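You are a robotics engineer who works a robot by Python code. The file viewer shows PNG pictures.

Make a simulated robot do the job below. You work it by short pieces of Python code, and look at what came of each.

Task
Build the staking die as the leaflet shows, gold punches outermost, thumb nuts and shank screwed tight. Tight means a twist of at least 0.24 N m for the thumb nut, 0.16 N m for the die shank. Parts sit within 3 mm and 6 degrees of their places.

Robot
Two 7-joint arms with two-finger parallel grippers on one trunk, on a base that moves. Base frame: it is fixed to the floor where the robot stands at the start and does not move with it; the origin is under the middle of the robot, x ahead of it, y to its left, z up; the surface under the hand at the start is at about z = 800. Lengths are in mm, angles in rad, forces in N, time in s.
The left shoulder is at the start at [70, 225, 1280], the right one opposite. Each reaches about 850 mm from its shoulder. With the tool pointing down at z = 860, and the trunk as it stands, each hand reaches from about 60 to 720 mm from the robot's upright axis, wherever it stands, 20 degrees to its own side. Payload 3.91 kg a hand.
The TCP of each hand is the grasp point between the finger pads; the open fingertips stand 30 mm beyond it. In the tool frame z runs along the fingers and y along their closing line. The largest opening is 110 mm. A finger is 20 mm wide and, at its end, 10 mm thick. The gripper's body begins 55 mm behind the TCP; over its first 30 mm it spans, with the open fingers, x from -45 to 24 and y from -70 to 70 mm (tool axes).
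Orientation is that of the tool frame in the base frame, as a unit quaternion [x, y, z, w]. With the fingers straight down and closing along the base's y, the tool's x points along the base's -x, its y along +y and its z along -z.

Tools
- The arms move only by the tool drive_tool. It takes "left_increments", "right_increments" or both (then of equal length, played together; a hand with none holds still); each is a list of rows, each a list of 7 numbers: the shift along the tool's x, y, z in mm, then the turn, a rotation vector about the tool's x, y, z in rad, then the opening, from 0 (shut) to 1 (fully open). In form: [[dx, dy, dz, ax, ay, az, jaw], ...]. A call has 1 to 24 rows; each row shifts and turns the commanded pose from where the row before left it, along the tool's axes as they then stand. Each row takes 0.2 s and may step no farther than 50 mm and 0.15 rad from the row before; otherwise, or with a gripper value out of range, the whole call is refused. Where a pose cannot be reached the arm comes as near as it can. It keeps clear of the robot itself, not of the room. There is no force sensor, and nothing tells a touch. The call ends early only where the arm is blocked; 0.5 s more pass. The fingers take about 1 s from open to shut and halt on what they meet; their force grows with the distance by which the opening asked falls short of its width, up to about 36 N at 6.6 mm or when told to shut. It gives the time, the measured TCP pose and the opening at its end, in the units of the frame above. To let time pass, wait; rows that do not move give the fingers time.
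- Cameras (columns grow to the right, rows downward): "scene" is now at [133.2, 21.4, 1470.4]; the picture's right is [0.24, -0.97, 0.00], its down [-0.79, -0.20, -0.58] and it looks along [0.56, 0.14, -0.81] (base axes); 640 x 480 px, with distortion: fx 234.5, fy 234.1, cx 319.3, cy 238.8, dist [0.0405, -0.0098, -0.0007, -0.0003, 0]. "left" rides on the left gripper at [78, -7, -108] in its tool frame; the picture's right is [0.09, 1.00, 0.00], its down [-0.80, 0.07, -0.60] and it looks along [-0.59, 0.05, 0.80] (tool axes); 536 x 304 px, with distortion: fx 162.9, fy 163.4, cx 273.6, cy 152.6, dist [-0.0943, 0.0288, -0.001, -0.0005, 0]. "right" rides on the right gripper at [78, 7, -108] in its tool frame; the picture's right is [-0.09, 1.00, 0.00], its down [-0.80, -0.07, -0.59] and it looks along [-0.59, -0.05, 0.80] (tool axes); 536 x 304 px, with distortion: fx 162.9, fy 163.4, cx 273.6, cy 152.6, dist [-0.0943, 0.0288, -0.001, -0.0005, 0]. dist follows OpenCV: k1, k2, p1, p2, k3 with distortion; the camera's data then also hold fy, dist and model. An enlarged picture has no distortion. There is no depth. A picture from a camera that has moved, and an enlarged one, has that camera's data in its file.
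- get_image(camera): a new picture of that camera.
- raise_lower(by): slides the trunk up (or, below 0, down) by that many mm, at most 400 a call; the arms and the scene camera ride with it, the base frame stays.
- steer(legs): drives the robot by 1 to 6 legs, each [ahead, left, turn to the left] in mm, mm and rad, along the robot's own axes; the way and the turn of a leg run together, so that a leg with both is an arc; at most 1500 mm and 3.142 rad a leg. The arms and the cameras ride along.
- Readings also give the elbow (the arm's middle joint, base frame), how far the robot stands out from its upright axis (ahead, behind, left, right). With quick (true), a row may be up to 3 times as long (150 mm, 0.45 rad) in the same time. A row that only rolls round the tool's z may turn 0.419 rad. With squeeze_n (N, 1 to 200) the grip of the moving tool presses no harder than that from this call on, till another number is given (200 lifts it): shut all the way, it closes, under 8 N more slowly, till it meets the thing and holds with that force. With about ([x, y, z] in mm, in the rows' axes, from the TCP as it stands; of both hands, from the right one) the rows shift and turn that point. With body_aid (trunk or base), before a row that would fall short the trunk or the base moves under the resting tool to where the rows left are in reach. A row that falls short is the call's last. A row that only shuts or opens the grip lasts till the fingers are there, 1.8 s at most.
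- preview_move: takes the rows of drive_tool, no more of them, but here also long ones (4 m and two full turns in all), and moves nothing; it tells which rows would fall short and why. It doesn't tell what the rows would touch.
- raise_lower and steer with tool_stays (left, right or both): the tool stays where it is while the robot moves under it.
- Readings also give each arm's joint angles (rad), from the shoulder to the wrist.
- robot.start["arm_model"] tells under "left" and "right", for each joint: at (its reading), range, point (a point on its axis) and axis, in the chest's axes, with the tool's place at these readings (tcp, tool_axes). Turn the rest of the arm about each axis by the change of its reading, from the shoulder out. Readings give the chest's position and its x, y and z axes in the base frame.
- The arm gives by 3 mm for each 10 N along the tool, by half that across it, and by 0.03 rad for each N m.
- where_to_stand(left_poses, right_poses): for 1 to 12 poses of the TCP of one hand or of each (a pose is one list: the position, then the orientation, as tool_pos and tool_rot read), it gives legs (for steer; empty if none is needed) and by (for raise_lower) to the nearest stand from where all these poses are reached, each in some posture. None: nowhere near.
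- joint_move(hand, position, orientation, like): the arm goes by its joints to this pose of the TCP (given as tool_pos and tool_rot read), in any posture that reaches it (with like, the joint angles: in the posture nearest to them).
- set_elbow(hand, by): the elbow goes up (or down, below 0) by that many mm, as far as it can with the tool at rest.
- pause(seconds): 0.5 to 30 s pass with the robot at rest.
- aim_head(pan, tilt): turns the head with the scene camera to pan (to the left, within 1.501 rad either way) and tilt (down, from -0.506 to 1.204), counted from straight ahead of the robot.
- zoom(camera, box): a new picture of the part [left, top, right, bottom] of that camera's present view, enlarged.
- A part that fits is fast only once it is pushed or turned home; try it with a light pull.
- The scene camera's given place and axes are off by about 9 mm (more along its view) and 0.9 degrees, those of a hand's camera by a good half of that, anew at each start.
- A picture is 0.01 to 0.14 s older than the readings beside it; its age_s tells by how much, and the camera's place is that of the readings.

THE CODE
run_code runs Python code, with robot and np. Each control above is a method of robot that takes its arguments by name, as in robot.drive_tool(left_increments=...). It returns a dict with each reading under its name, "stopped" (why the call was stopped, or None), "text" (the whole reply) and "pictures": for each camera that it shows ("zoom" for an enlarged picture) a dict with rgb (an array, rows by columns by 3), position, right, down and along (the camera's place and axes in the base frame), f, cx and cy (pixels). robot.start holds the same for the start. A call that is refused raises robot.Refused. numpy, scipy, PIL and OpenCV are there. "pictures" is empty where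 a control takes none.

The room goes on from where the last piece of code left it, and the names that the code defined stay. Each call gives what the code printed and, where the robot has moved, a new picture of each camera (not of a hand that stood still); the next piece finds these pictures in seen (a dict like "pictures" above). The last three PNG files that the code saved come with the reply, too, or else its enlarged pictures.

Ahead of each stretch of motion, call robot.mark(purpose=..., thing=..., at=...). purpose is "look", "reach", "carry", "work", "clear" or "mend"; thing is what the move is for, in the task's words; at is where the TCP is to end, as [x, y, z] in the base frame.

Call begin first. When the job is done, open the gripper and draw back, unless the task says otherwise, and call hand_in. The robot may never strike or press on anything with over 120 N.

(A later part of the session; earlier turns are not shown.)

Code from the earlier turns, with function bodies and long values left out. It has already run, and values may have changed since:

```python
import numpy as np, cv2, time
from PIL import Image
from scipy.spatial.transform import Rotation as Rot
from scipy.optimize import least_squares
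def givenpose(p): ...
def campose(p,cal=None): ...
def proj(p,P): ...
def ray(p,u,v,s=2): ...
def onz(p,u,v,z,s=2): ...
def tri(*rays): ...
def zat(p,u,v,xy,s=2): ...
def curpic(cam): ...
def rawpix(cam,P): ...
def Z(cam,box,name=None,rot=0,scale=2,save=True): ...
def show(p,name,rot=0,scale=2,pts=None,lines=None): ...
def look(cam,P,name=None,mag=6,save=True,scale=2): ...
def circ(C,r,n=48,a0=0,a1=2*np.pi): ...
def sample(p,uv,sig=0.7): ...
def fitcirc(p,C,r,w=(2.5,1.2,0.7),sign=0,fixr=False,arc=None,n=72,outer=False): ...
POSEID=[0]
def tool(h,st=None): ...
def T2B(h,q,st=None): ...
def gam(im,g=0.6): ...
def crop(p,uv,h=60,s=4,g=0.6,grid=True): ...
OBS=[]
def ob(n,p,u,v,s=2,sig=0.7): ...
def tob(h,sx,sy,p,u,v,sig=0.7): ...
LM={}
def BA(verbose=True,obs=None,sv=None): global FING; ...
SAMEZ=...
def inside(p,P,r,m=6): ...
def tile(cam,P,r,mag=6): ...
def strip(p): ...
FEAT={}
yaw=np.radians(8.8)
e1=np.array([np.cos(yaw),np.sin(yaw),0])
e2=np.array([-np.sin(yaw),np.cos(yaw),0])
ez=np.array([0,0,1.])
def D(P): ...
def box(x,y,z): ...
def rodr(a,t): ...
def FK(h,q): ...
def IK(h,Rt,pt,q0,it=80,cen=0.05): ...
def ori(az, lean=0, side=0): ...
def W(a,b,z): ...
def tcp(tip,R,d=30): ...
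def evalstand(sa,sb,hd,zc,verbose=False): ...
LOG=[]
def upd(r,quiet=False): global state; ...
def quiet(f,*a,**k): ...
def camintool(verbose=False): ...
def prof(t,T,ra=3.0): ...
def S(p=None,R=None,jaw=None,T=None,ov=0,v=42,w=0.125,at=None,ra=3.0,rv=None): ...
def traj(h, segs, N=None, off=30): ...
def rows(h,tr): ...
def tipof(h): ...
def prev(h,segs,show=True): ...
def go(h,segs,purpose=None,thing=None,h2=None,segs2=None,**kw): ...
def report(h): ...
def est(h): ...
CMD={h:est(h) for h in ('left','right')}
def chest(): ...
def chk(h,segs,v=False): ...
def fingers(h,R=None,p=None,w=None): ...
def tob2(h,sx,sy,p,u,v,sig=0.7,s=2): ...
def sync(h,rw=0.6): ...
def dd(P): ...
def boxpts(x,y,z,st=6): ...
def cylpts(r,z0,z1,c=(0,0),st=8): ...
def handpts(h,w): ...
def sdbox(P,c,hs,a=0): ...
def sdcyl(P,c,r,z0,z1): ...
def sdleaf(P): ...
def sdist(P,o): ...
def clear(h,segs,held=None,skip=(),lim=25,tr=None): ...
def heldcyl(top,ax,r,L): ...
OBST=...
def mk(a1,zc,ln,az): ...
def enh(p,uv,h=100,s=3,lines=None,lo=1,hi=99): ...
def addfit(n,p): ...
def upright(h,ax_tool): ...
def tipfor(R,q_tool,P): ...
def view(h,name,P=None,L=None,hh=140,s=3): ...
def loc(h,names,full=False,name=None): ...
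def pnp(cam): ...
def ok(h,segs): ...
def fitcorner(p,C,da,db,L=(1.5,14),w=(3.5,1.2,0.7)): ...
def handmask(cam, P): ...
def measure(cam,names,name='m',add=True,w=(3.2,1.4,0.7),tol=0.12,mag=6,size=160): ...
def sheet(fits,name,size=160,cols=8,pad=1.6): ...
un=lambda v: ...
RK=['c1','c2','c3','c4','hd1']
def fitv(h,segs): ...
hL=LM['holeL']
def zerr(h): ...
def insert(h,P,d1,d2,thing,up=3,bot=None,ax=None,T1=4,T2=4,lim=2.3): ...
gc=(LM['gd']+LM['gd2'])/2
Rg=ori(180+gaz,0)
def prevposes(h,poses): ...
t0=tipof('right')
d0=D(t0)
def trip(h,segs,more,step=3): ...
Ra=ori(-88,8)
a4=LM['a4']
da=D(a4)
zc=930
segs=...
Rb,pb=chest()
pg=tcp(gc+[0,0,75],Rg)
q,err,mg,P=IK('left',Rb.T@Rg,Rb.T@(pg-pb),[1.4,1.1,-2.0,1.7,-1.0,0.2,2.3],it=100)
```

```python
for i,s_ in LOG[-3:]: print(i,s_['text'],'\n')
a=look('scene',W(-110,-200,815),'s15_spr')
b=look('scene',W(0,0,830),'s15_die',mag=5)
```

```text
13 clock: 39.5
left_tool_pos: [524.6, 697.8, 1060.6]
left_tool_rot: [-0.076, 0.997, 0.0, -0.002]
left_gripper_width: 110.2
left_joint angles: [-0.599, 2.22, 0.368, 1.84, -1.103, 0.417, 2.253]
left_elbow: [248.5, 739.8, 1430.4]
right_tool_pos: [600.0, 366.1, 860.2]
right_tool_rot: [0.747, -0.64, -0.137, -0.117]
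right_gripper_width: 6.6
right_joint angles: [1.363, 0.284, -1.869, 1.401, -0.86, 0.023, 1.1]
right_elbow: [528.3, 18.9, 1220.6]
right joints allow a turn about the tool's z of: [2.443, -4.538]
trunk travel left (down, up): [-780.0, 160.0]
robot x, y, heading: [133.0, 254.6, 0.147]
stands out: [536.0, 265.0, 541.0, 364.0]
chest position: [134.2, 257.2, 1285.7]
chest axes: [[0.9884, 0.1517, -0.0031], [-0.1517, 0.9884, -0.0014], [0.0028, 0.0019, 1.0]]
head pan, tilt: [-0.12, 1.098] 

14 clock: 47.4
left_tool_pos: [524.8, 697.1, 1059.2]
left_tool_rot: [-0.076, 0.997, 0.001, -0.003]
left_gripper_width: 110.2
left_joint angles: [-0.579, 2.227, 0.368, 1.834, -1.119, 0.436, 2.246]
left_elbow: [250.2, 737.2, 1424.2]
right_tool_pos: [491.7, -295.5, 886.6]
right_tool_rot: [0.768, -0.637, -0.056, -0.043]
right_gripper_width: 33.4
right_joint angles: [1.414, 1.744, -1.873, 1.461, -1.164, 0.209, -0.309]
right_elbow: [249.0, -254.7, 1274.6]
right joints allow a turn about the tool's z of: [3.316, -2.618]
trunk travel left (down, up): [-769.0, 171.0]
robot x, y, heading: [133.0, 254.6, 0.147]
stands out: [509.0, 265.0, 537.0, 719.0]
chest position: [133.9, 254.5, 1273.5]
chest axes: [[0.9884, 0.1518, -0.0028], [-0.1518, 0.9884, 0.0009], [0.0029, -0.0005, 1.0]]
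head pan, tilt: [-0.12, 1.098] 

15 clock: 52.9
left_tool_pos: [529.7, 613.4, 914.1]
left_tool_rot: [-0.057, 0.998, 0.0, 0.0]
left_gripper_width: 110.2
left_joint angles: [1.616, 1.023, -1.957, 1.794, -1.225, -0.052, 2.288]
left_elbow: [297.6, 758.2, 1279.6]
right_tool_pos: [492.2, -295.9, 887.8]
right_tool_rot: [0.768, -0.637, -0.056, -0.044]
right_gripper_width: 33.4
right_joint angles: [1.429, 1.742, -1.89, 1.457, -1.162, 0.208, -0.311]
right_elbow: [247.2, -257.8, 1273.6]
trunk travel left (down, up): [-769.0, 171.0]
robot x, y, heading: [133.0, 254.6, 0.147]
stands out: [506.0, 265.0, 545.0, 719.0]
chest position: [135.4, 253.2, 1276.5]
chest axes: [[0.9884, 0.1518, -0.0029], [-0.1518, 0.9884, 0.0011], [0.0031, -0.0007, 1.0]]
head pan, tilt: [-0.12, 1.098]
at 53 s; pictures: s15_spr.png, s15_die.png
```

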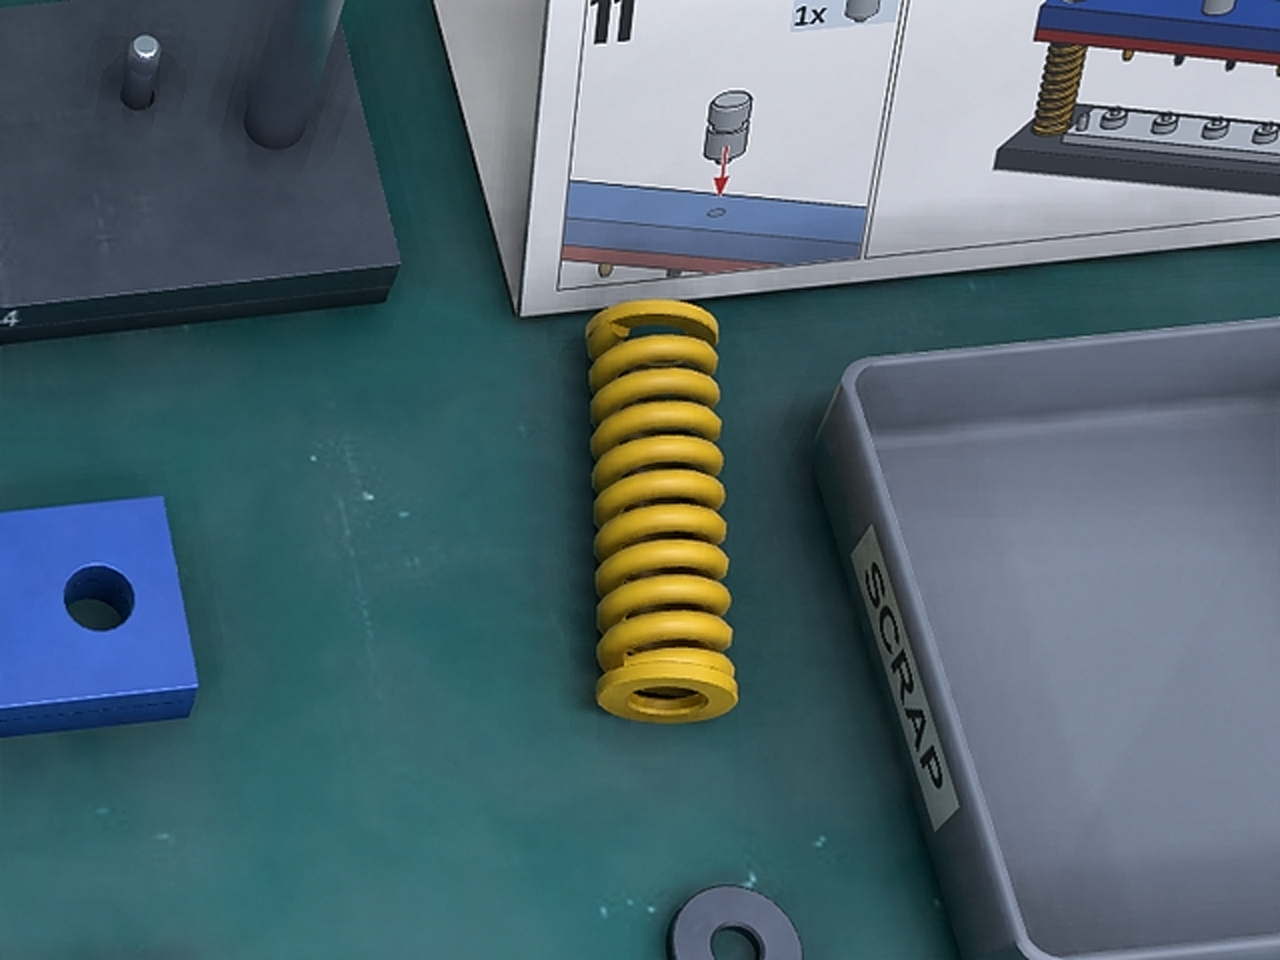

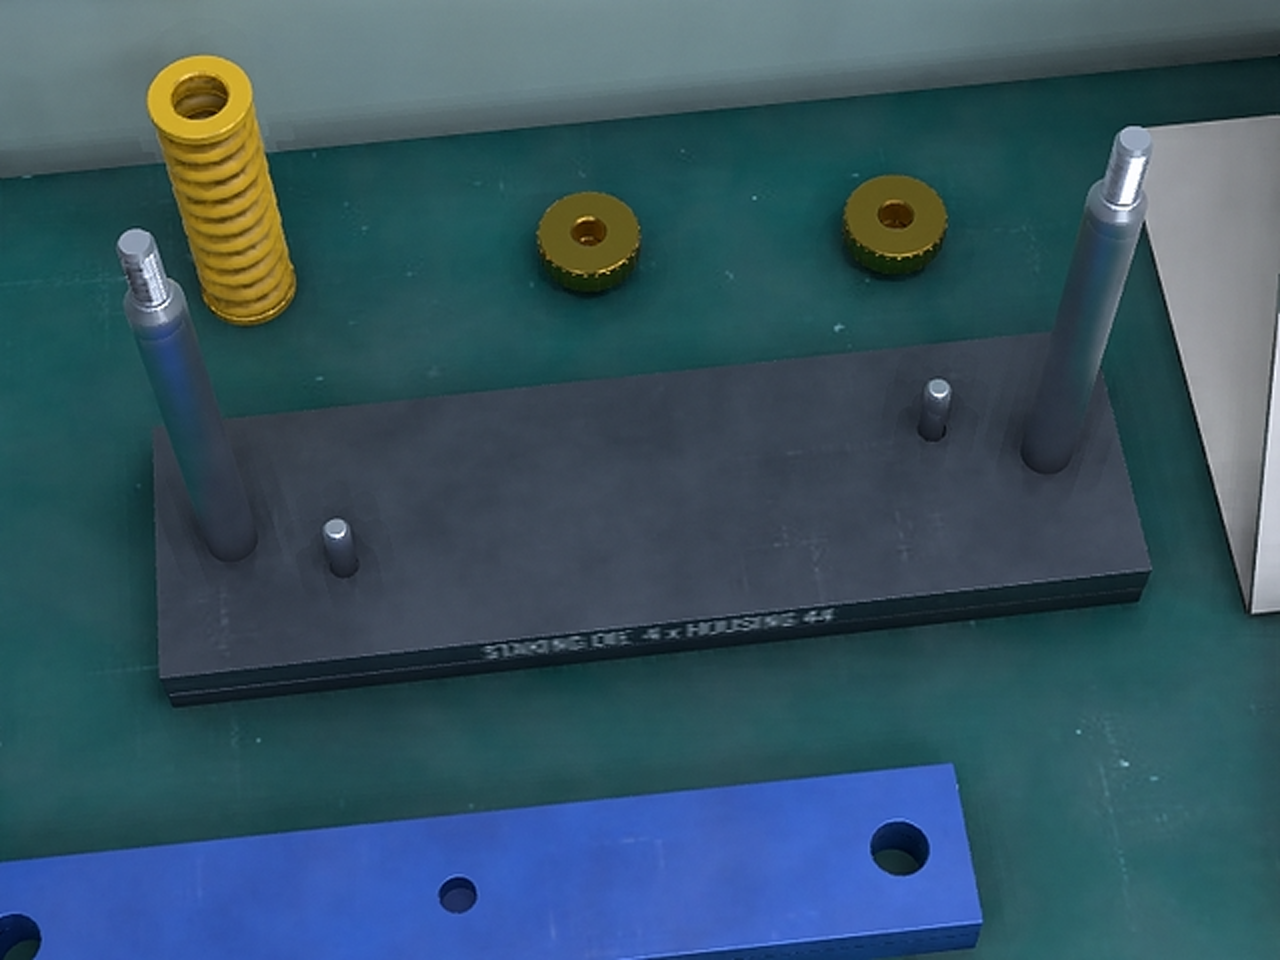

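```python
OBS[:]=[dict(o,n='spr1_old') if o['n']=='spr1' else o for o in OBS]; LM['spr1_old']=LM.pop('spr1'); FEAT.pop('spr1')
OBST['spr1']=('b',(-120,-203,816),(50,17,17),np.radians(-10))
GR=['gd','g4','g3','g2','g1','gd2']
F=measure('left',GR+['blueL','blueC','n1','w2'],'m1')
F=quiet(measure,'scene',['gd','g4','g3','blueL','blueC','blueR','redL','redR','n1','n2','w1','spr2','w2']+RK,'m2')
print([(f['n'],f['ok'],(D(f['C'])-D(LM[f['n']]))[:2].round(1).tolist()) for f in F])
a=look('left',hL+[0,0,20],'l15_d',save=False); b=look('left',W(-1,127.5,968),'l15_p',mag=5,save=False)
Image.fromarray(np.hstack([enh(a,proj(a,hL+[0,0,20]),100,3,[circ(hL+[0,0,23.3],2.6,12)]),enh(b,proj(b,W(-1,127.5,975)),100,3,[circ(W(-1,127.5,976),3.6,12)])])).save('f.png')
```

```text
l gd      [-141.41  327.54  809.76] d [-0.47 -1.2 ] r 4.24 med 0.01 
l g4      [-119.    339.53  809.82] d [-0.56 -1.31] r 4.20 med 0.01 
l g3      [-71.21 337.7  809.86] d [-0.67 -1.19] r 4.19 med 0.02 
l g2      [-23.29 335.73 809.78] d [-0.67 -1.34] r 4.19 med 0.03 
l g1      [ 24.33 333.79 809.77] d [-0.97 -1.39] r 4.19 med 0.05 
l gd2     [ 46.65 345.82 809.78] d [-1.12 -1.42] r 4.18 med 0.04 
l blueL   [-125.42  194.72  821.67] d [-0.59 -1.12] r 8.53 med 0.07 
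l blueC   [-126.48   66.68  821.63] d [-0.7  -1.33] r 5.64 med 0.12 
l n1      [105.38   3.7  815.84] d [-1.11 -1.12] r 6.15 med 0.12 
[('gd', True, [-0.1, -0.0]), ('g4', True, [-0.1, -0.0]), ('g3', True, [-0.1, -0.0]), ('blueL', True, [-0.1, -0.0]), ('blueC', True, [-0.3, 0.0]), ('blueR', True, [-0.1, 0.0]), ('redL', True, [-0.1, -0.0]), ('redR', True, [-0.1, 0.0]), ('n1', True, [-0.1, 0.1]), ('n2', True, [-0.1, 0.0]), ('w1', True, [0.0, -0.1]), ('spr2', True, [-0.2, 0.0]), ('w2', True, [0.5, 1.5]), ('c1', True, [-0.1, -0.1]), ('c2', True, [-0.0, -0.1]), ('c3', False, [1.7, 2.8]), ('c4', True, [-0.1, -0.1]), ('hd1', True, [0.0, -0.2]), ('hd2', True, [0.2, -0.2])]
at 53 s; pictures: m1.png, m2.png, f.png
```

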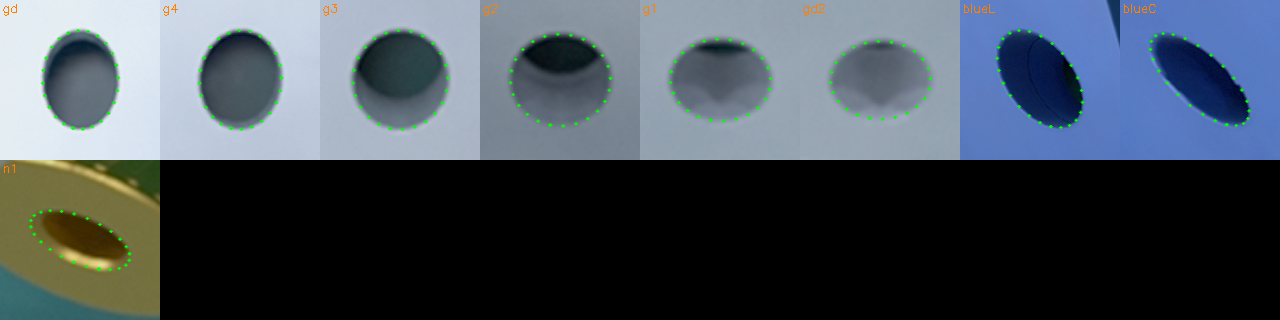

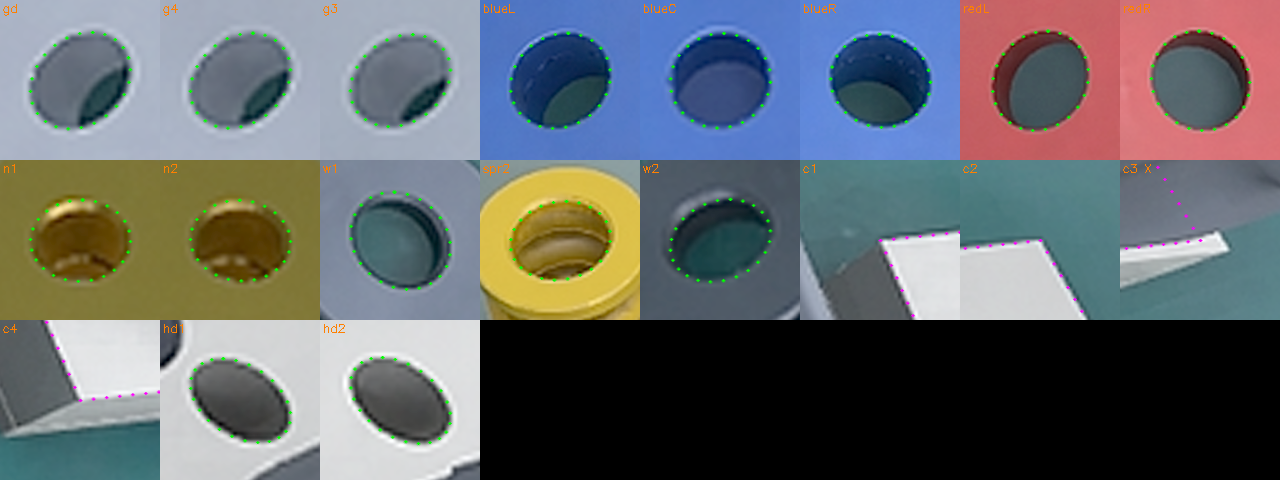

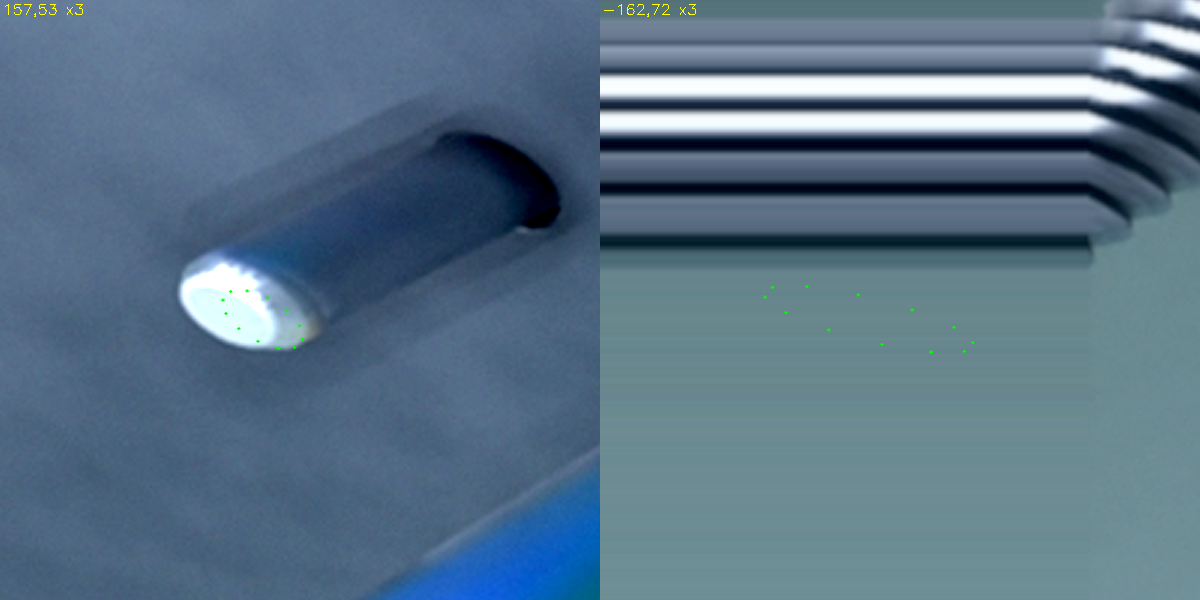

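```python
OBS[:]=[o for o in OBS if not(o['n']=='n1' and o['p']['view']==('left',15))]
ob('tL','l15_d',157+232/3,53+315/3,s=1,sig=0.7); ob('tL','s15_die',336,526,sig=0.5); ob('tR','s15_die',938,386,sig=0.5); ob('tR','r8_d',159+330/3,59+328/3,s=1,sig=0.8)
ob('ptL','s15_die',136,240); ob('ptL','s0_base',131,236); ob('ptR','s15_die',1133,137); ob('w2','s0_left',951,70,sig=1.5)
SAMEZ+= [['tL','tR'],['ptL','ptR'],['w1','w2']]
zb=LM['holeL'][2]
for n,(u,v) in dict(bFL=(159,677),bFR=(1152,571),bBL=(153,427)).items(): LM[n]=onz('s15_die',u,v,zb)
LM['bBR']=LM['bFR']+LM['bBL']-LM['bFL']
bv=un(LM['bFL']-LM['bFR']); bu=np.cross(bv,ez)
for n,a_,b_ in (('bFL',bu,-bv),('bFR',bu,bv),('bBL',-bu,-bv),('bBR',-bu,bv)): FEAT[n]=dict(r=6,da=a_,db=b_,sig=0.6)
SAMEZ[2]+=['bFL','bFR','bBL','bBR']
F=measure('left',['bFL','bBL'],None); F+=measure('scene',['bFL','bFR','bBL'],None); sheet(F,'m1')
BA(1)
for n in ['tL','tR','holeL','holeR','ptL','ptR','bFL','bFR','bBL','gd','gd2','w2']: print(n,D(LM[n]))
gc=(LM['gd']+LM['gd2'])/2; ga=un(LM['g1']-LM['g4']); ga[2]=0; gb=np.cross(ez,ga)
R,p=est('left'); print(D(p+R[:,2]*30))
a=look('left',gc-ga*45,'l15_g',mag=2.2,save=False)
show(a,'l15_g',lines=[np.array([gc+ga*x+gb*y for x,y in ((-104,-24),(104,-24),(104,24),(-104,24),(-104,-24))])])
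```

```text
l bFL     [-46.71 150.28 821.63] d [-0.8  -1.45] r 6.00 med 0.16 BAD
l bBL     [ 42.66 150.16 821.63] d [-0.56 -1.28] r 6.00 med 0.32 BAD
s bFL     [-46.38 151.74 821.63] d [-0.47  0.01] r 6.00 med 0.10 
s bFR     [ -46.54 -151.82  821.63] d [ 0.35 -0.12] r 6.00 med 0.15 
s bBL     [ 39.76 151.71 821.63] d [-3.46  0.27] r 6.00 med 0.26 BAD
cost 79.5 n 289 FING [ 9.74  0.97 29.92]
scene [-6.96 -3.1   2.31] [ 0.74 -1.3   0.04] sd [0.61 0.69 0.6 ] [0.08 0.08 0.07]
left [-1.65 -0.27 -8.09] [-0.25  0.   -0.56] sd [0.31 0.37 0.32] [0.11 0.09 0.06]
right [-3.35 -5.84 -8.39] [0.44 0.13 0.28] sd [0.17 0.26 0.3 ] [0.06 0.06 0.04]
('left', 15) [-0.    0.7   0.32] [ 1.7  -1.21  0.72] rms 0.13 9
('scene', 15) [ 0.02 -0.11 -0.03] [ 0.21 -0.11 -0.05] rms 0.23 21
outl []
tL [-14.32  93.37 845.64]
tR [ 11.51 -93.81 845.67]
holeL [-14.37  93.68 821.62]
holeR [ 11.61 -94.12 821.61]
ptL [ -0.89 127.45 976.41]
ptR [  -0.98 -128.02  976.4 ]
bFL [-45.92 151.73 821.63]
bFR [ -46.89 -151.7   821.63]
bBL [ 43.22 151.44 821.63]
gd [-140.95  328.54  809.74]
gd2 [ 47.67 347.03 809.76]
w2 [111.45 276.05 805.65]
[-45.91 337.38 884.09]
at 53 s; pictures: m1.png, l15_g.png
```

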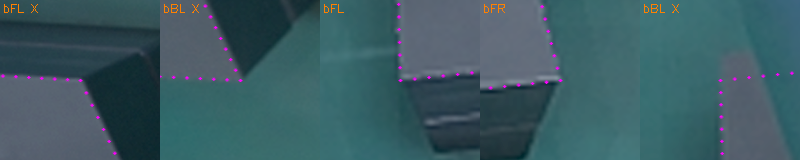

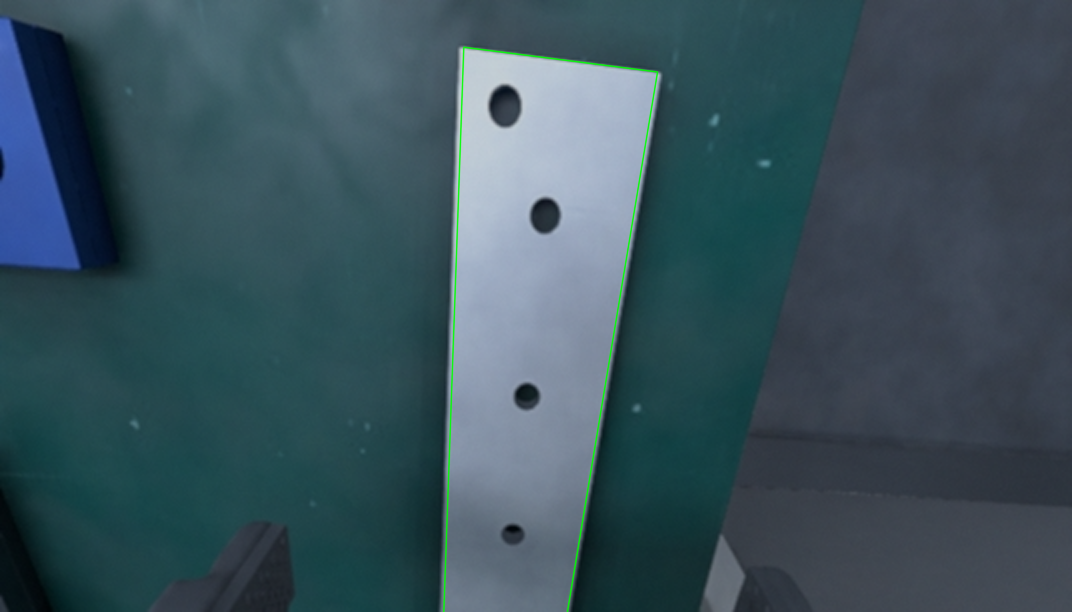

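```python
sync('left',1.0); ZT=801.6
gaz=np.degrees(np.arctan2(ga@e2,ga@e1)); Rg=ori(180+gaz,0)
g0=gc-4*ga; g0[2]=ZT+2.0
segs=[S(p=g0+[0,0,14],R=Rg,jaw=66,T=5,ra=2),S(p=g0,T=3,ov=1,jaw=60,ra=1),S(jaw=0,T=1)]
r=go('left',ok('left',segs),'reach','grey die plate')
PL={n:np.array([(LM[n]-gc)@ga,(LM[n]-gc)@gb,0]) for n in GR}; print(PL)
R,p=loc('left',['blueL','bFL','bBL','w2'])
F=measure('left',GR,'m1',add=False)
a=view('left','l16',L=fingers('left'))
a=look('left',p+R[:,2]*25,'l16',mag=3,save=False); show(a,'l16',lines=fingers('left'))
```

```text
#16 t=55.8 left tip [-50.9 339.3 805.2] err [-0.2  1.4  1.6] rot [-2.  2.  2.] w 49.4 q [ 1.47  0.95 -2.03  1.67 -1.03 -0.11  2.24]
{'gd': array([-93.88, -12.93,   0.  ]), 'g4': array([-71.91,  -0.01,   0.  ]), 'g3': array([-23.98,  -0.  ,   0.  ]), 'g2': array([24.01,  0.02,  0.  ]), 'g1': array([71.91, -0.01,  0.  ]), 'gd2': array([93.88, 12.93,  0.  ])}
pnp left [ 0.43 -0.34  0.82] [-1.07  1.56  6.28] cost 2.8 2
loc ['blueL', 'bFL'] bad [] tip [-50.83 338.69 804.42] vs cmd [-0.2   0.75  0.82] rot [-2.7  3.1  7.3]
l gd      [-141.55  328.81  809.74] d [-0.6   0.26] r 4.27 med 0.01 
l g4      [-119.15  341.05  809.83] d [-0.65  0.45] r 4.24 med 0.01 
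l g3      [-71.39 339.42 809.82] d [-0.79  0.7 ] r 4.22 med 0.03 
l g2      [-23.63 337.79 809.79] d [-0.98  0.93] r 4.23 med 0.03
at 56 s; pictures: scene, left, m1.png, l16.png
```

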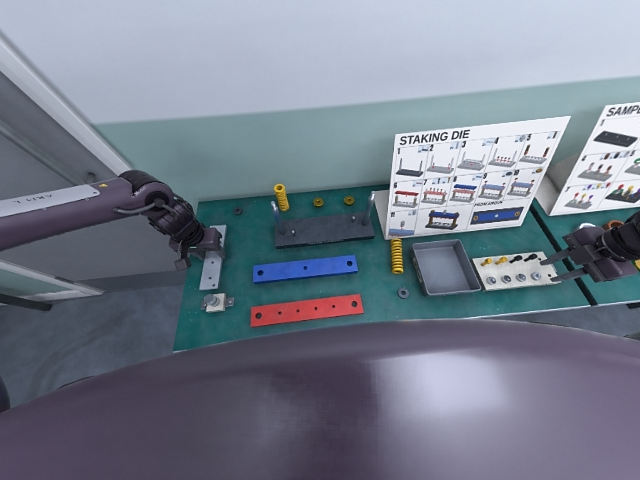

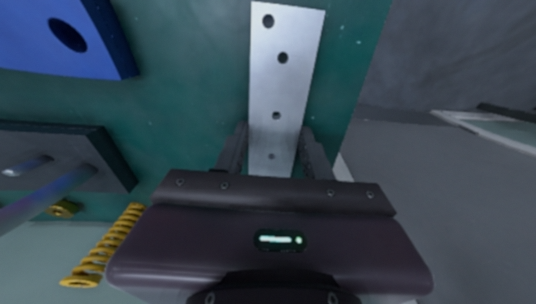

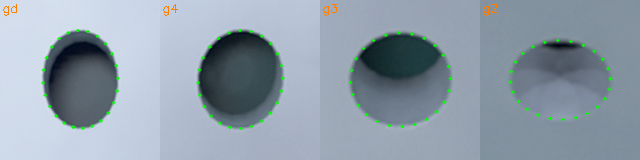

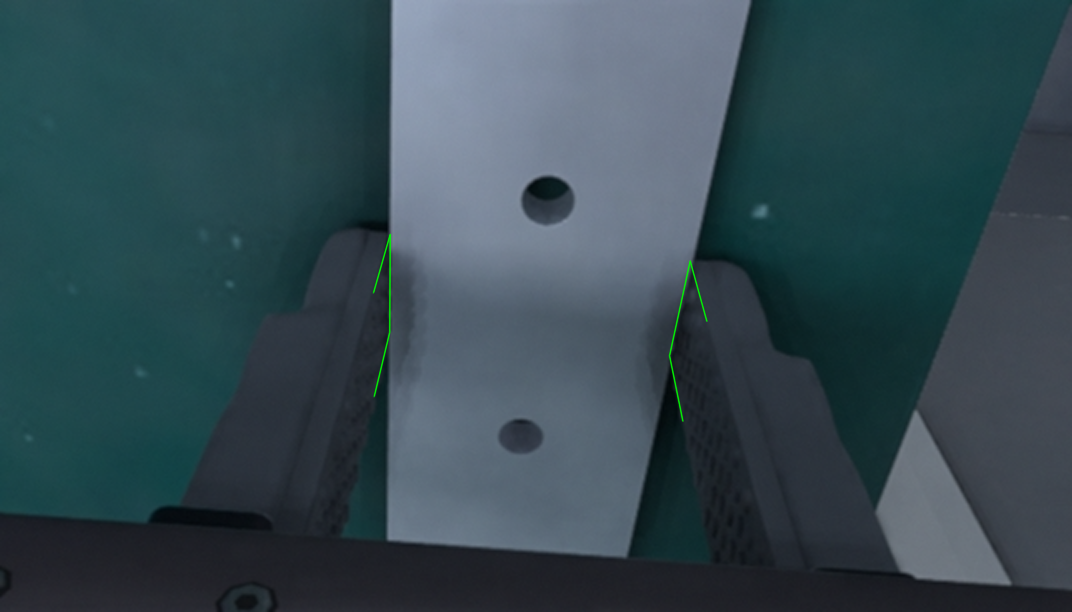

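```python
lib8=r'''
def objfit(h,model,pose,name='m1',prior=(1.5,0.5,1.0,0.006,0.02,0.02),scene=(),hand=None):
    # model: name->(point in object frame, feature dict); pose: (R,t) object in tool frame
    Ro,to=pose; F=[]
    for cam,names in ((h,hand if hand is not None else list(model)),('scene',scene)):
        for n in names:
            R,p=est(h); P=R@(Ro@model[n][0]+to)+p; ft=model[n][1]
            if cam==h and handmask(h,P): continue
            pic=tile(cam,P,ft['r'])
            if pic is None: continue
            f=fitcirc(pic,P,ft['r'],w=ft.get('w',(2.8,1.3,0.7)),outer=ft.get('outer',False),sign=ft.get('sign',0))
            mmpx=np.linalg.norm(P-campose(pic)[1])/pic['f']
            f['ok']=bool(f['med']<max(0.12,0.45*mmpx) and abs(f['r']-ft['r'])<max(0.35,0.9*mmpx)); f['n']=n; f['name']=cam[0]+n+('' if f['ok'] else ' X'); f['mm']=mmpx; F.append(f)
    R,p=est(h); G=[f for f in F if f['ok']]
    def ps(x): return Ro@Rot.from_rotvec(x[3:]).as_matrix(),to+Ro@x[:3]
    def res(x):
        R2,t2=ps(x); return [proj(f['p'],R@(R2@model[f['n']][0]+t2)+p)-f['uv'] for f in G]
    def fun(x): return np.r_[np.concatenate([r/(0.4 if f['p']['cam']==h else 0.5) for r,f in zip(res(x),G)]),x/np.array(prior)]
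    s=least_squares(fun,np.zeros(6),x_scale=prior,loss='soft_l1',f_scale=2)
    print('obj shift',s.x[:3],'rot',s.x[3:]*1000,'res',[(f['name'],(r*f['mm']).round(2).tolist()) for f,r in zip(G,res(s.x))],'bad',[f['name'] for f in F if not f['ok']])
    if name: sheet(F,name)
    return ps(s.x)
def objworld(h,pose):
    R,p=est(h); return R@pose[0],R@pose[1]+p
def placepose(pose,Rw,tw):
    # tool rotation and fingertip position that put the held object at (Rw,tw)
    R=Rw@pose[0].T; p=tw-R@pose[1]; return R,p+R[:,2]*30
def retire(names):
    for n in names:
        k=n+'_%d'%POSEID[0]
        OBS[:]=[dict(o,n=k) if o['n']==n else o for o in OBS]
        if n in LM: LM[k]=LM.pop(n)
        for g in SAMEZ:
            if n in g: g[g.index(n)]=k
'''
open('lib8.py','w').write(lib8); exec(lib8)
GM={n:(np.array(v),dict(r=4.21,outer=True,sign=1)) for n,v in dict(gd=(-94,-13,0),g4=(-72,0,0),g3=(-24,0,0),g2=(24,0,0),g1=(72,0,0),gd2=(94,13,0)).items()}
for n in ('gd','gd2'): GM[n]=(GM[n][0]*[93.95/94,12.95/13,1],GM[n][1])
R,p=est('left'); Rw=np.stack([ga,gb,ez],1)
GP=(R.T@Rw,R.T@(gc-p))
GP=objfit('left',GM,GP,None,prior=(1.5,1.5,0.7,0.004,0.004,0.02)); print(GP)
retire(GR); OBST.pop('grey')
sync('left',0.5)
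# target: plate frame on the dowels
dc=(LM['holeL']+LM['holeR'])/2; dv=LM['holeR']-LM['holeL']; ang=np.arctan2(dv[1],dv[0])-np.arctan2(13,94)
RwG=Rot.from_rotvec([0,0,ang]).as_matrix(); print(np.degrees(ang-yaw),D(dc))
Rp,tp=placepose(GP,RwG,dc+[0,0,8+24+11]); dp=D(tp); t0=tipof('left'); d0=D(t0); zc=905
heldG=boxpts((-104,104),(-25,25),(-8,0))@GP[0].T+GP[1]
segs=[S(p=t0+[0,0,zc-t0[2]],T=7,ra=3),S(R=Rp,at=3,T=13,ra=1.5),S(p=W(-125,d0[1],zc),at=3,T=7),S(p=W(-125,dp[1],zc),at=5,T=14),S(p=np.r_[tp[:2],zc],at=16.5,T=7.5),S(p=tp,at=16,T=8)]
print(fitv('left',segs)); chk('left',segs); clear('left',segs,heldG,lim=40); prev('left',segs)
```

```text
obj shift [-0.6   0.81 -0.4 ] rot [-0.2   3.68  5.65] res [('lgd', [0.03, 0.03]), ('lg4', [-0.02, -0.06]), ('lg3', [-0.02, 0.02]), ('lg2', [0.01, 0.01])] bad []
(array([[-1., -0., -0.],
       [-0.,  1., -0.],
       [ 0., -0., -1.]]), array([-3.61,  0.03, 25.05]))
-89.99877510391408 [ -1.38  -0.22 821.61]
(24, np.float64(31.9), np.float64(0.133))
[0.41, 0.37, 0.33, 0.29, 0.26, 0.24, 0.24, 0.25, 0.27, 0.29, 0.31, 0.34, 0.36, 0.38, 0.4, 0.4, 0.41, 0.41, 0.41, 0.41, 0.39, 0.37, 0.35, 0.35] [ 1.6  -0.05 -2.08  1.2  -1.1   0.21  1.3 ]
clearance [(1.2, 'held', 'table', 1), (4.4, 'finger', 'table', 1), (11.6, 'held', 'dowL', 24), (12.1, 'held', 'dowR', 24), (15.5, 'cam', 'postL', 24), (15.7, 'held', 'postL', 22), (16.3, 'held', 'postR', 24), (34.0, 'held', 'shank', 9), (35.6, 'held', 'base', 24), (38.6, 'finger', 'base', 24)]
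24 rows, max step 31.9 0.133
[[-51, 339, 809], [-51, 339, 821], [-51, 339, 842], [-54, 339, 867], [-63, 339, 888], [-79, 334, 901], [-97, 318, 905], [-113, 293, 905], [-122, 262, 905], [-125, 232, 905], [-125, 202, 905], [-125, 171, 905], [-125, 141, 905], [-125, 110, 905], [-125, 80, 905], [-125, 49, 905], [-124, 24, 903], [-115, 8, 899], [-96, 3, 891], [-70, 3, 882], [-43, 3, 873], [-20, 3, 866], [-6, 3, 861], [-1, 3, 860]]
every row is in reach
at 56 s; pictures: scene
```

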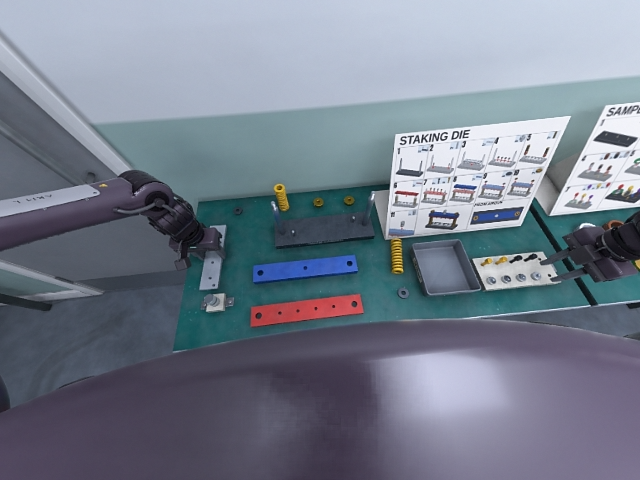

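```python
zc=918
segs=[S(p=t0+[0,0,zc-t0[2]],T=8,ra=3),S(R=Rp,at=3,T=13,ra=1.5),S(p=W(-115,d0[1],zc),at=4,T=8),S(p=W(-115,dp[1],zc),at=6,T=15),S(p=W(-85,dp[1],885),at=17,T=6)]
print(fitv('left',segs)); clear('left',segs,heldG,lim=45)
r=go('left',ok('left',segs),'carry','grey die plate')
R,p=loc('left',['blueR','blueC','redR','r4','r3','r2','r1','redL','n1','n2','bFL','bFR','w1'],name='m2')
F=quiet(measure,'scene',['blueL','blueR','redL','redR','n1','n2'],None); pnp('scene')
GP=objfit('left',GM,GP,'m1',prior=(1,0.5,1.0,0.004,0.02,0.01),scene=['gd','gd2','g1','g4'],hand=['gd','g4','g3','g2'])
Rw,tw=objworld('left',GP); print(D(tw),(Rot.from_matrix(Rw@RwG.T).as_rotvec()*1000))
```

```text
(23, np.float64(29.9), np.float64(0.133))
clearance [(1.1, 'held', 'table', 1), (4.3, 'finger', 'table', 1), (34.9, 'held', 'postL', 12)]
#17 t=60.7 left tip [-87.3   1.8 884.1] err [-2.4 -1.6 -0.9] rot [ 2. -3. -5.] w 49.4 q [ 1.65  0.06 -1.97  1.62 -1.17  0.06  1.56]
pnp left [ 2.2  -0.87  1.51] [-2.27 -1.71 -0.76] cost 5.6 5
loc ['blueC', 'redR', 'r4', 'r3', 'r2'] bad ['n1', 'n2'] tip [-86.21   2.15 884.66] vs cmd [-1.21 -1.24 -0.34] rot [ 0.2 -5.2 -2. ]
pnp scene [ 0.01  0.01 -0.03] [ 0.08 -0.18 -0.09] cost 0.1 5
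obj shift [ 0.07 -0.06 -0.03] rot [ 0.03 -0.09  0.11] res [('lgd', [-0.01, 0.03]), ('lg4', [0.01, -0.06]), ('lg3', [0.0, 0.04]), ('lg2', [0.01, -0.0]), ('sgd', [-0.06, -0.0]), ('sgd2', [0.01, 0.08]), ('sg1', [0.03, 0.05]), ('sg4', [-0.11, 0.04])] bad []
[-86.25  -1.52 889.59] [ 0.15 -5.19 -1.89]
at 61 s; pictures: scene, left, m2.png, m1.png
```

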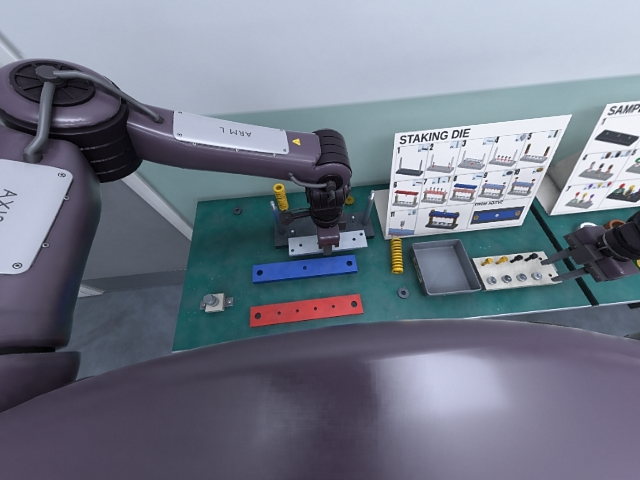

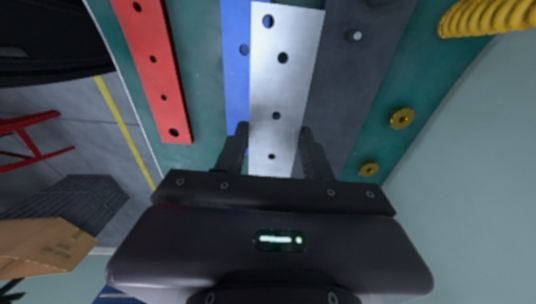

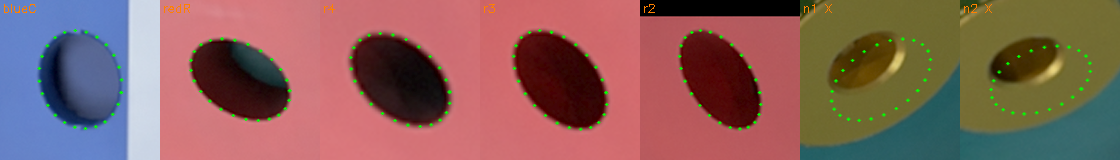

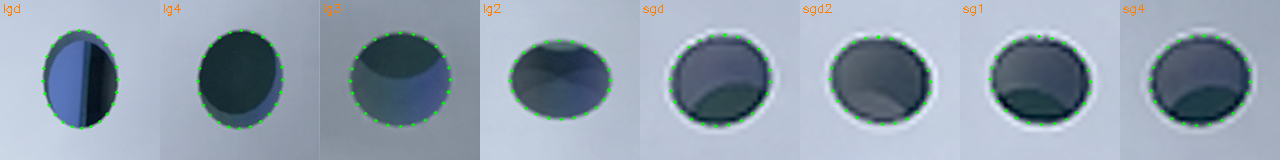

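```python
def loc(h,names,full=False,name=None):
    F=quiet(measure,h,names,None)
    quiet(pnp,h)
    bad=[f['n'] for f in F if not f['ok']]
    F=[f for f in F if f['ok']]+(quiet(measure,h,bad,None,w=(1.5,1.0,0.7)) if bad else [])
    if name and F: sheet(F,name)
    pnp(h)
    if full: quiet(BA)
    R,p=est(h); Rc,pc=CMD[h]
    print('loc',[f['n'] for f in F if f['ok']],'bad',[f['n'] for f in F if not f['ok']],'tip',D(p+R[:,2]*30),'vs cmd',D(p+R[:,2]*30)-D(tipof(h)),'rot',(Rot.from_matrix(R@Rc.T).as_rotvec()*1000).round(1))
    return R,p
def sloc(names=('blueL','blueR','redL','redR','n1','n2','w1','hd1')):
    quiet(measure,'scene',[n for n in names if n in LM],None); pnp('scene')
quiet(measure,'left',['n1','n2'],None); quiet(BA); camintool()
dc=(LM['holeL']+LM['holeR'])/2; dv=LM['holeR']-LM['holeL']; ang=np.arctan2(dv[1],dv[0])-np.arctan2(13,94); RwG=Rot.from_rotvec([0,0,ang]).as_matrix()
GP=objfit('left',GM,GP,None,prior=(1,0.5,1.0,0.004,0.02,0.01),scene=['gd','gd2','g1','g4'],hand=['gd','g4','g3','g2'])
sync('left',1.0)
Rp,tp=placepose(GP,RwG,dc+[0,0,8+24+5]); t0=tipof('left')
segs=[S(p=np.r_[tp[:2],t0[2]],R=Rp,T=7),S(p=tp,at=1,T=8)]
clear('left',segs,heldG)
r=go('left',ok('left',segs),'carry','grey die plate')
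R,p=loc('left',['blueR','blueC','redR','r4','r3','r2','r1','n1','n2','bFR','w1'],name='m2'); sloc()
GP=objfit('left',GM,GP,'m1',prior=(1,0.5,1.0,0.004,0.02,0.01),scene=['gd','gd2','g1','g4'],hand=['gd','g4','g3','g2'])
Rw,tw=objworld('left',GP); print(D(tw)-D(dc),(Rot.from_matrix(Rw@RwG.T).as_rotvec()*1000))
for n,m in (('gd','tL'),('gd2','tR')): print(n,D(Rw@GM[n][0]+tw)-D(LM[m]))
```

```text
obj shift [-0.26 -0.47 -0.84] rot [ 0.03 -0.    0.15] res [('lgd', [-0.01, 0.04]), ('lg4', [0.01, -0.06]), ('lg3', [0.0, 0.04]), ('lg2', [0.0, 0.0]), ('sgd', [-0.05, -0.01]), ('sgd2', [-0.05, 0.07]), ('sg1', [-0.02, 0.03]), ('sg4', [-0.11, 0.03])] bad []
clearance [(6.3, 'held', 'dowL', 9), (6.8, 'held', 'dowR', 9), (12.9, 'cam', 'postL', 9), (15.8, 'held', 'postL', 7), (16.0, 'held', 'postR', 5)]
#18 t=62.7 left tip [ -1.8   4.5 853.8] err [-0.8  1.1 -0.5] rot [ 0. -2. -5.] w 49.4 q [ 1.58 -0.03 -2.04  1.23 -1.12  0.16  1.29]
pnp left [ 1.87 -1.47  0.27] [-0.01 -0.94 -0.22] cost 5.0 6
loc ['blueR', 'blueC', 'redR', 'r4', 'r3', 'n1'] bad [] tip [ -0.75   4.2  853.78] vs cmd [ 0.34  0.81 -0.57] rot [ 1.9 -2.8 -2.4]
pnp scene [-0.07 -0.05 -0.06] [ 0.17 -0.19 -0.18] cost 0.2 7
obj shift [-0.04 -0.01  0.  ] rot [ 0.16 -0.24 -0.32] res [('lgd', [0.03, 0.03]), ('lg4', [-0.06, -0.05]), ('lg3', [0.01, 0.01]), ('lg2', [-0.0, -0.0]), ('sgd', [-0.0, -0.18]), ('sgd2', [-0.04, 0.05]), ('sg1', [0.02, -0.04]), ('sg4', [-0.02, -0.13])] bad []
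[ 0.31  0.85 36.43] [ 1.71 -2.98 -2.67]
gd [ 0.54  1.21 12.52]
gd2 [ 0.1   0.52 12.35]
at 63 s; pictures: scene, left, m2.png, m1.png
```

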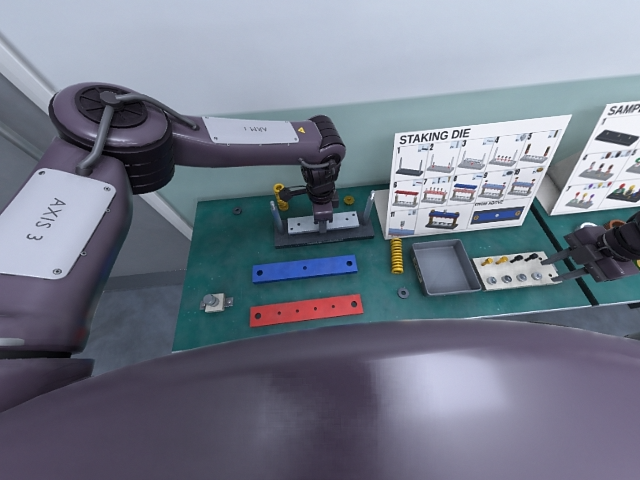

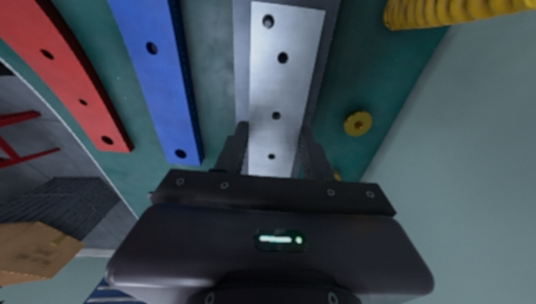

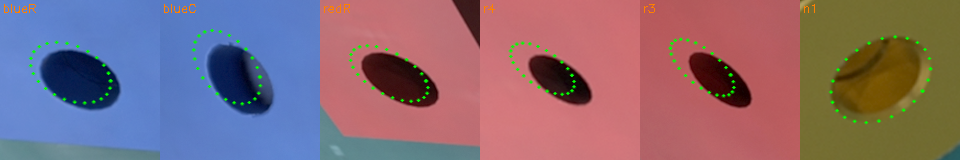

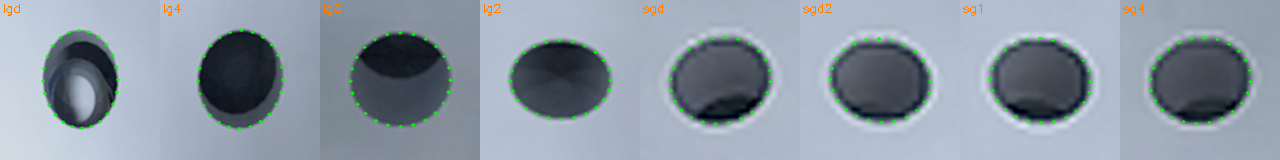

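```python
sync('left',1.0)
Rp,tp=placepose(GP,RwG,dc+[0,0,8+24+1.5]); _,tq=placepose(GP,RwG,dc+[0,0,8+24-6]); _,tr_=placepose(GP,RwG,dc+[0,0,8-2.5])
r=go('left',[S(p=tp,R=Rp,T=2),S(p=tq,T=4,ra=1)],'carry','grey die plate')
z=zerr('left'); print('zerr',z)
R,p=loc('left',['blueR','blueC','redR','r4','r3','n1']); sloc()
GP=objfit('left',GM,GP,'m1',prior=(1,0.5,1.0,0.004,0.02,0.01),scene=['gd','gd2','g1','g4'],hand=['gd','g4','g3','g2'])
Rw,tw=objworld('left',GP); print(D(tw)-D(dc),(Rot.from_matrix(Rw@RwG.T).as_rotvec()*1000))
if (tw-dc)[2]<27.8 and np.abs(Rot.from_matrix(Rw@RwG.T).as_rotvec()).max()<0.012:
    r=go('left',[S(p=tr_,T=6,ra=1.5)],'carry','grey die plate')
    R,p=loc('left',['blueR','blueC','redR','r4','r3','n1']); Rw,tw=objworld('left',GP); print(D(tw)-D(dc),(Rot.from_matrix(Rw@RwG.T).as_rotvec()*1000))
b=look('scene',W(0,0,830),'s_die',mag=6,scale=1.6)
```

```text
#19 t=64.3 left tip [ -2.3   4.1 842.7] err [-1.   0.7 -0.6] rot [ 1.  8. -5.] w 49.4 q [ 1.59 -0.06 -2.1   1.2  -1.08  0.2   1.31]
zerr -0.9654682275941013
pnp left [ 0.37 -0.21  1.22] [ 0.13 -2.25  2.29] cost 2.9 6
loc ['blueR', 'blueC', 'redR', 'r4', 'r3', 'n1'] bad [] tip [ -1.28   3.52 843.3 ] vs cmd [-0.2   0.16 -0.04] rot [ 2.4  7.2 -2.7]
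pnp scene [-0.   -0.12 -0.06] [ 0.15 -0.11 -0.16] cost 0.3 7
obj shift [-0.06 -0.02  0.18] rot [  0.07 -43.55  -0.98] res [('lgd', [0.06, -0.0]), ('lg4', [-0.08, -0.0]), ('lg3', [-0.01, 0.02]), ('lg2', [0.03, -0.02]), ('sgd', [-0.06, -0.09]), ('sgd2', [-0.0, -0.02]), ('sg1', [0.05, -0.03]), ('sg4', [-0.04, -0.02])] bad []
[-0.2   0.21 26.13] [-40.68   0.56  -3.54]
at 64 s; pictures: scene, left, m1.png, s_die.png
```

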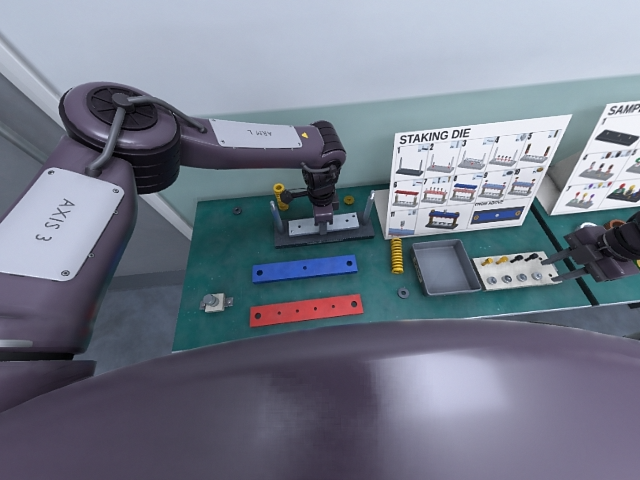

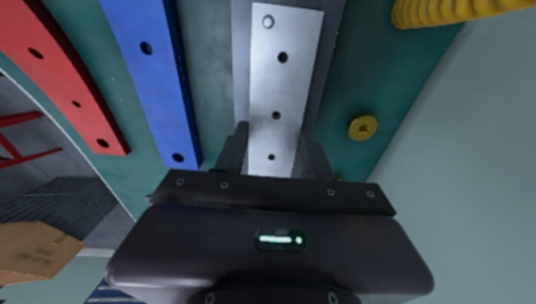

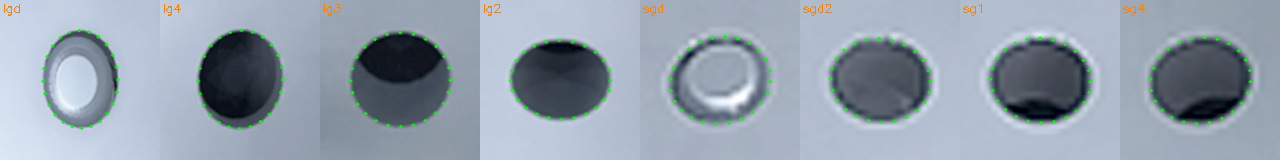

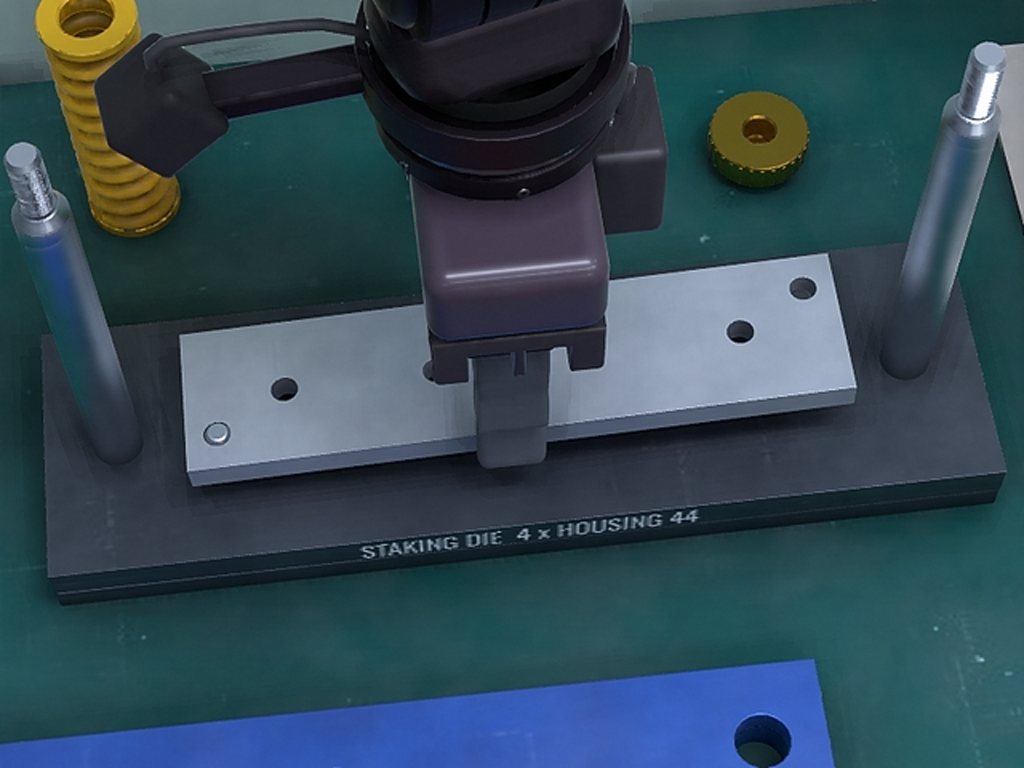

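```python
def about(h,rv,C):
    R,p=CMD[h]; Q=Rot.from_rotvec(rv).as_matrix(); return Q@R,C+Q@(tipof(h)-C)
Rw,tw=objworld('left',GP)
print('right hole bottom vs dowel',D(Rw@(GM['gd2'][0]-[0,0,8])+tw)-D(LM['tR']),'left',D(Rw@(GM['gd'][0]-[0,0,8])+tw)-D(LM['tL']))
R1,p1=about('left',[0,0,0.0045],LM['tL'])
Q=Rot.from_rotvec(e1*0.040).as_matrix(); C=tw-[0,0,4]
R2=Q@R1; p2=C+Q@(p1-C)
r=go('left',[S(p=p1,R=R1,T=2),S(p=p2,R=R2,T=4,ra=1)],'mend','grey die plate')
def plate(h,model,pose,Rt,Ct,names,scene,hand,prior=(1,0.5,1.0,0.004,0.04,0.01)):
    loc(h,names); quiet(sloc)
    pose=objfit(h,model,pose,'m1',prior=prior,scene=scene,hand=hand)
    Rw,tw=objworld(h,pose); rv=Rot.from_matrix(Rw@Rt.T).as_rotvec(); print('PLATE',D(tw)-D(Ct),'rot e1,e2,z',np.array([rv@e1,rv@e2,rv[2]])*1000)
    return pose
GP=plate('left',GM,GP,RwG,dc,['blueR','blueC','redR','r4','r3','n1'],['gd','gd2','g1','g4'],['gd','g4','g3','g2'])
```

```text
right hole bottom vs dowel [-0.53 -0.37 -2.19] left [ 0.04  0.19 -9.53]
#20 t=65.6 left tip [ -1.5   3.8 843. ] err [-0.6  0.5 -0.4] rot [-7.  8. -1.] w 49.4 q [ 1.58 -0.09 -2.1   1.17 -1.11  0.21  1.31]
pnp left [ 1.09 -1.7   0.64] [ 1.72 -0.96  1.22] cost 4.0 6
loc ['blueR', 'blueC', 'redR', 'r4', 'r3', 'n1'] bad [] tip [ -0.09   3.25 843.69] vs cmd [ 0.58 -0.17  0.21] rot [-6.5  6.2  1. ]
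obj shift [-0.03  0.05 -0.03] rot [0.27 1.17 0.34] res [('lgd', [0.03, 0.03]), ('lg4', [-0.05, -0.04]), ('lg3', [-0.02, -0.01]), ('lg2', [0.03, 0.02]), ('sgd', [-0.01, -0.26]), ('sgd2', [-0.04, 0.09]), ('sg1', [0.05, 0.01]), ('sg4', [-0.0, -0.08])] bad []
PLATE [ 1.06 -0.16 26.38] rot e1,e2,z [-7.87  6.65  4.87]
at 66 s; pictures: scene, m1.png
```

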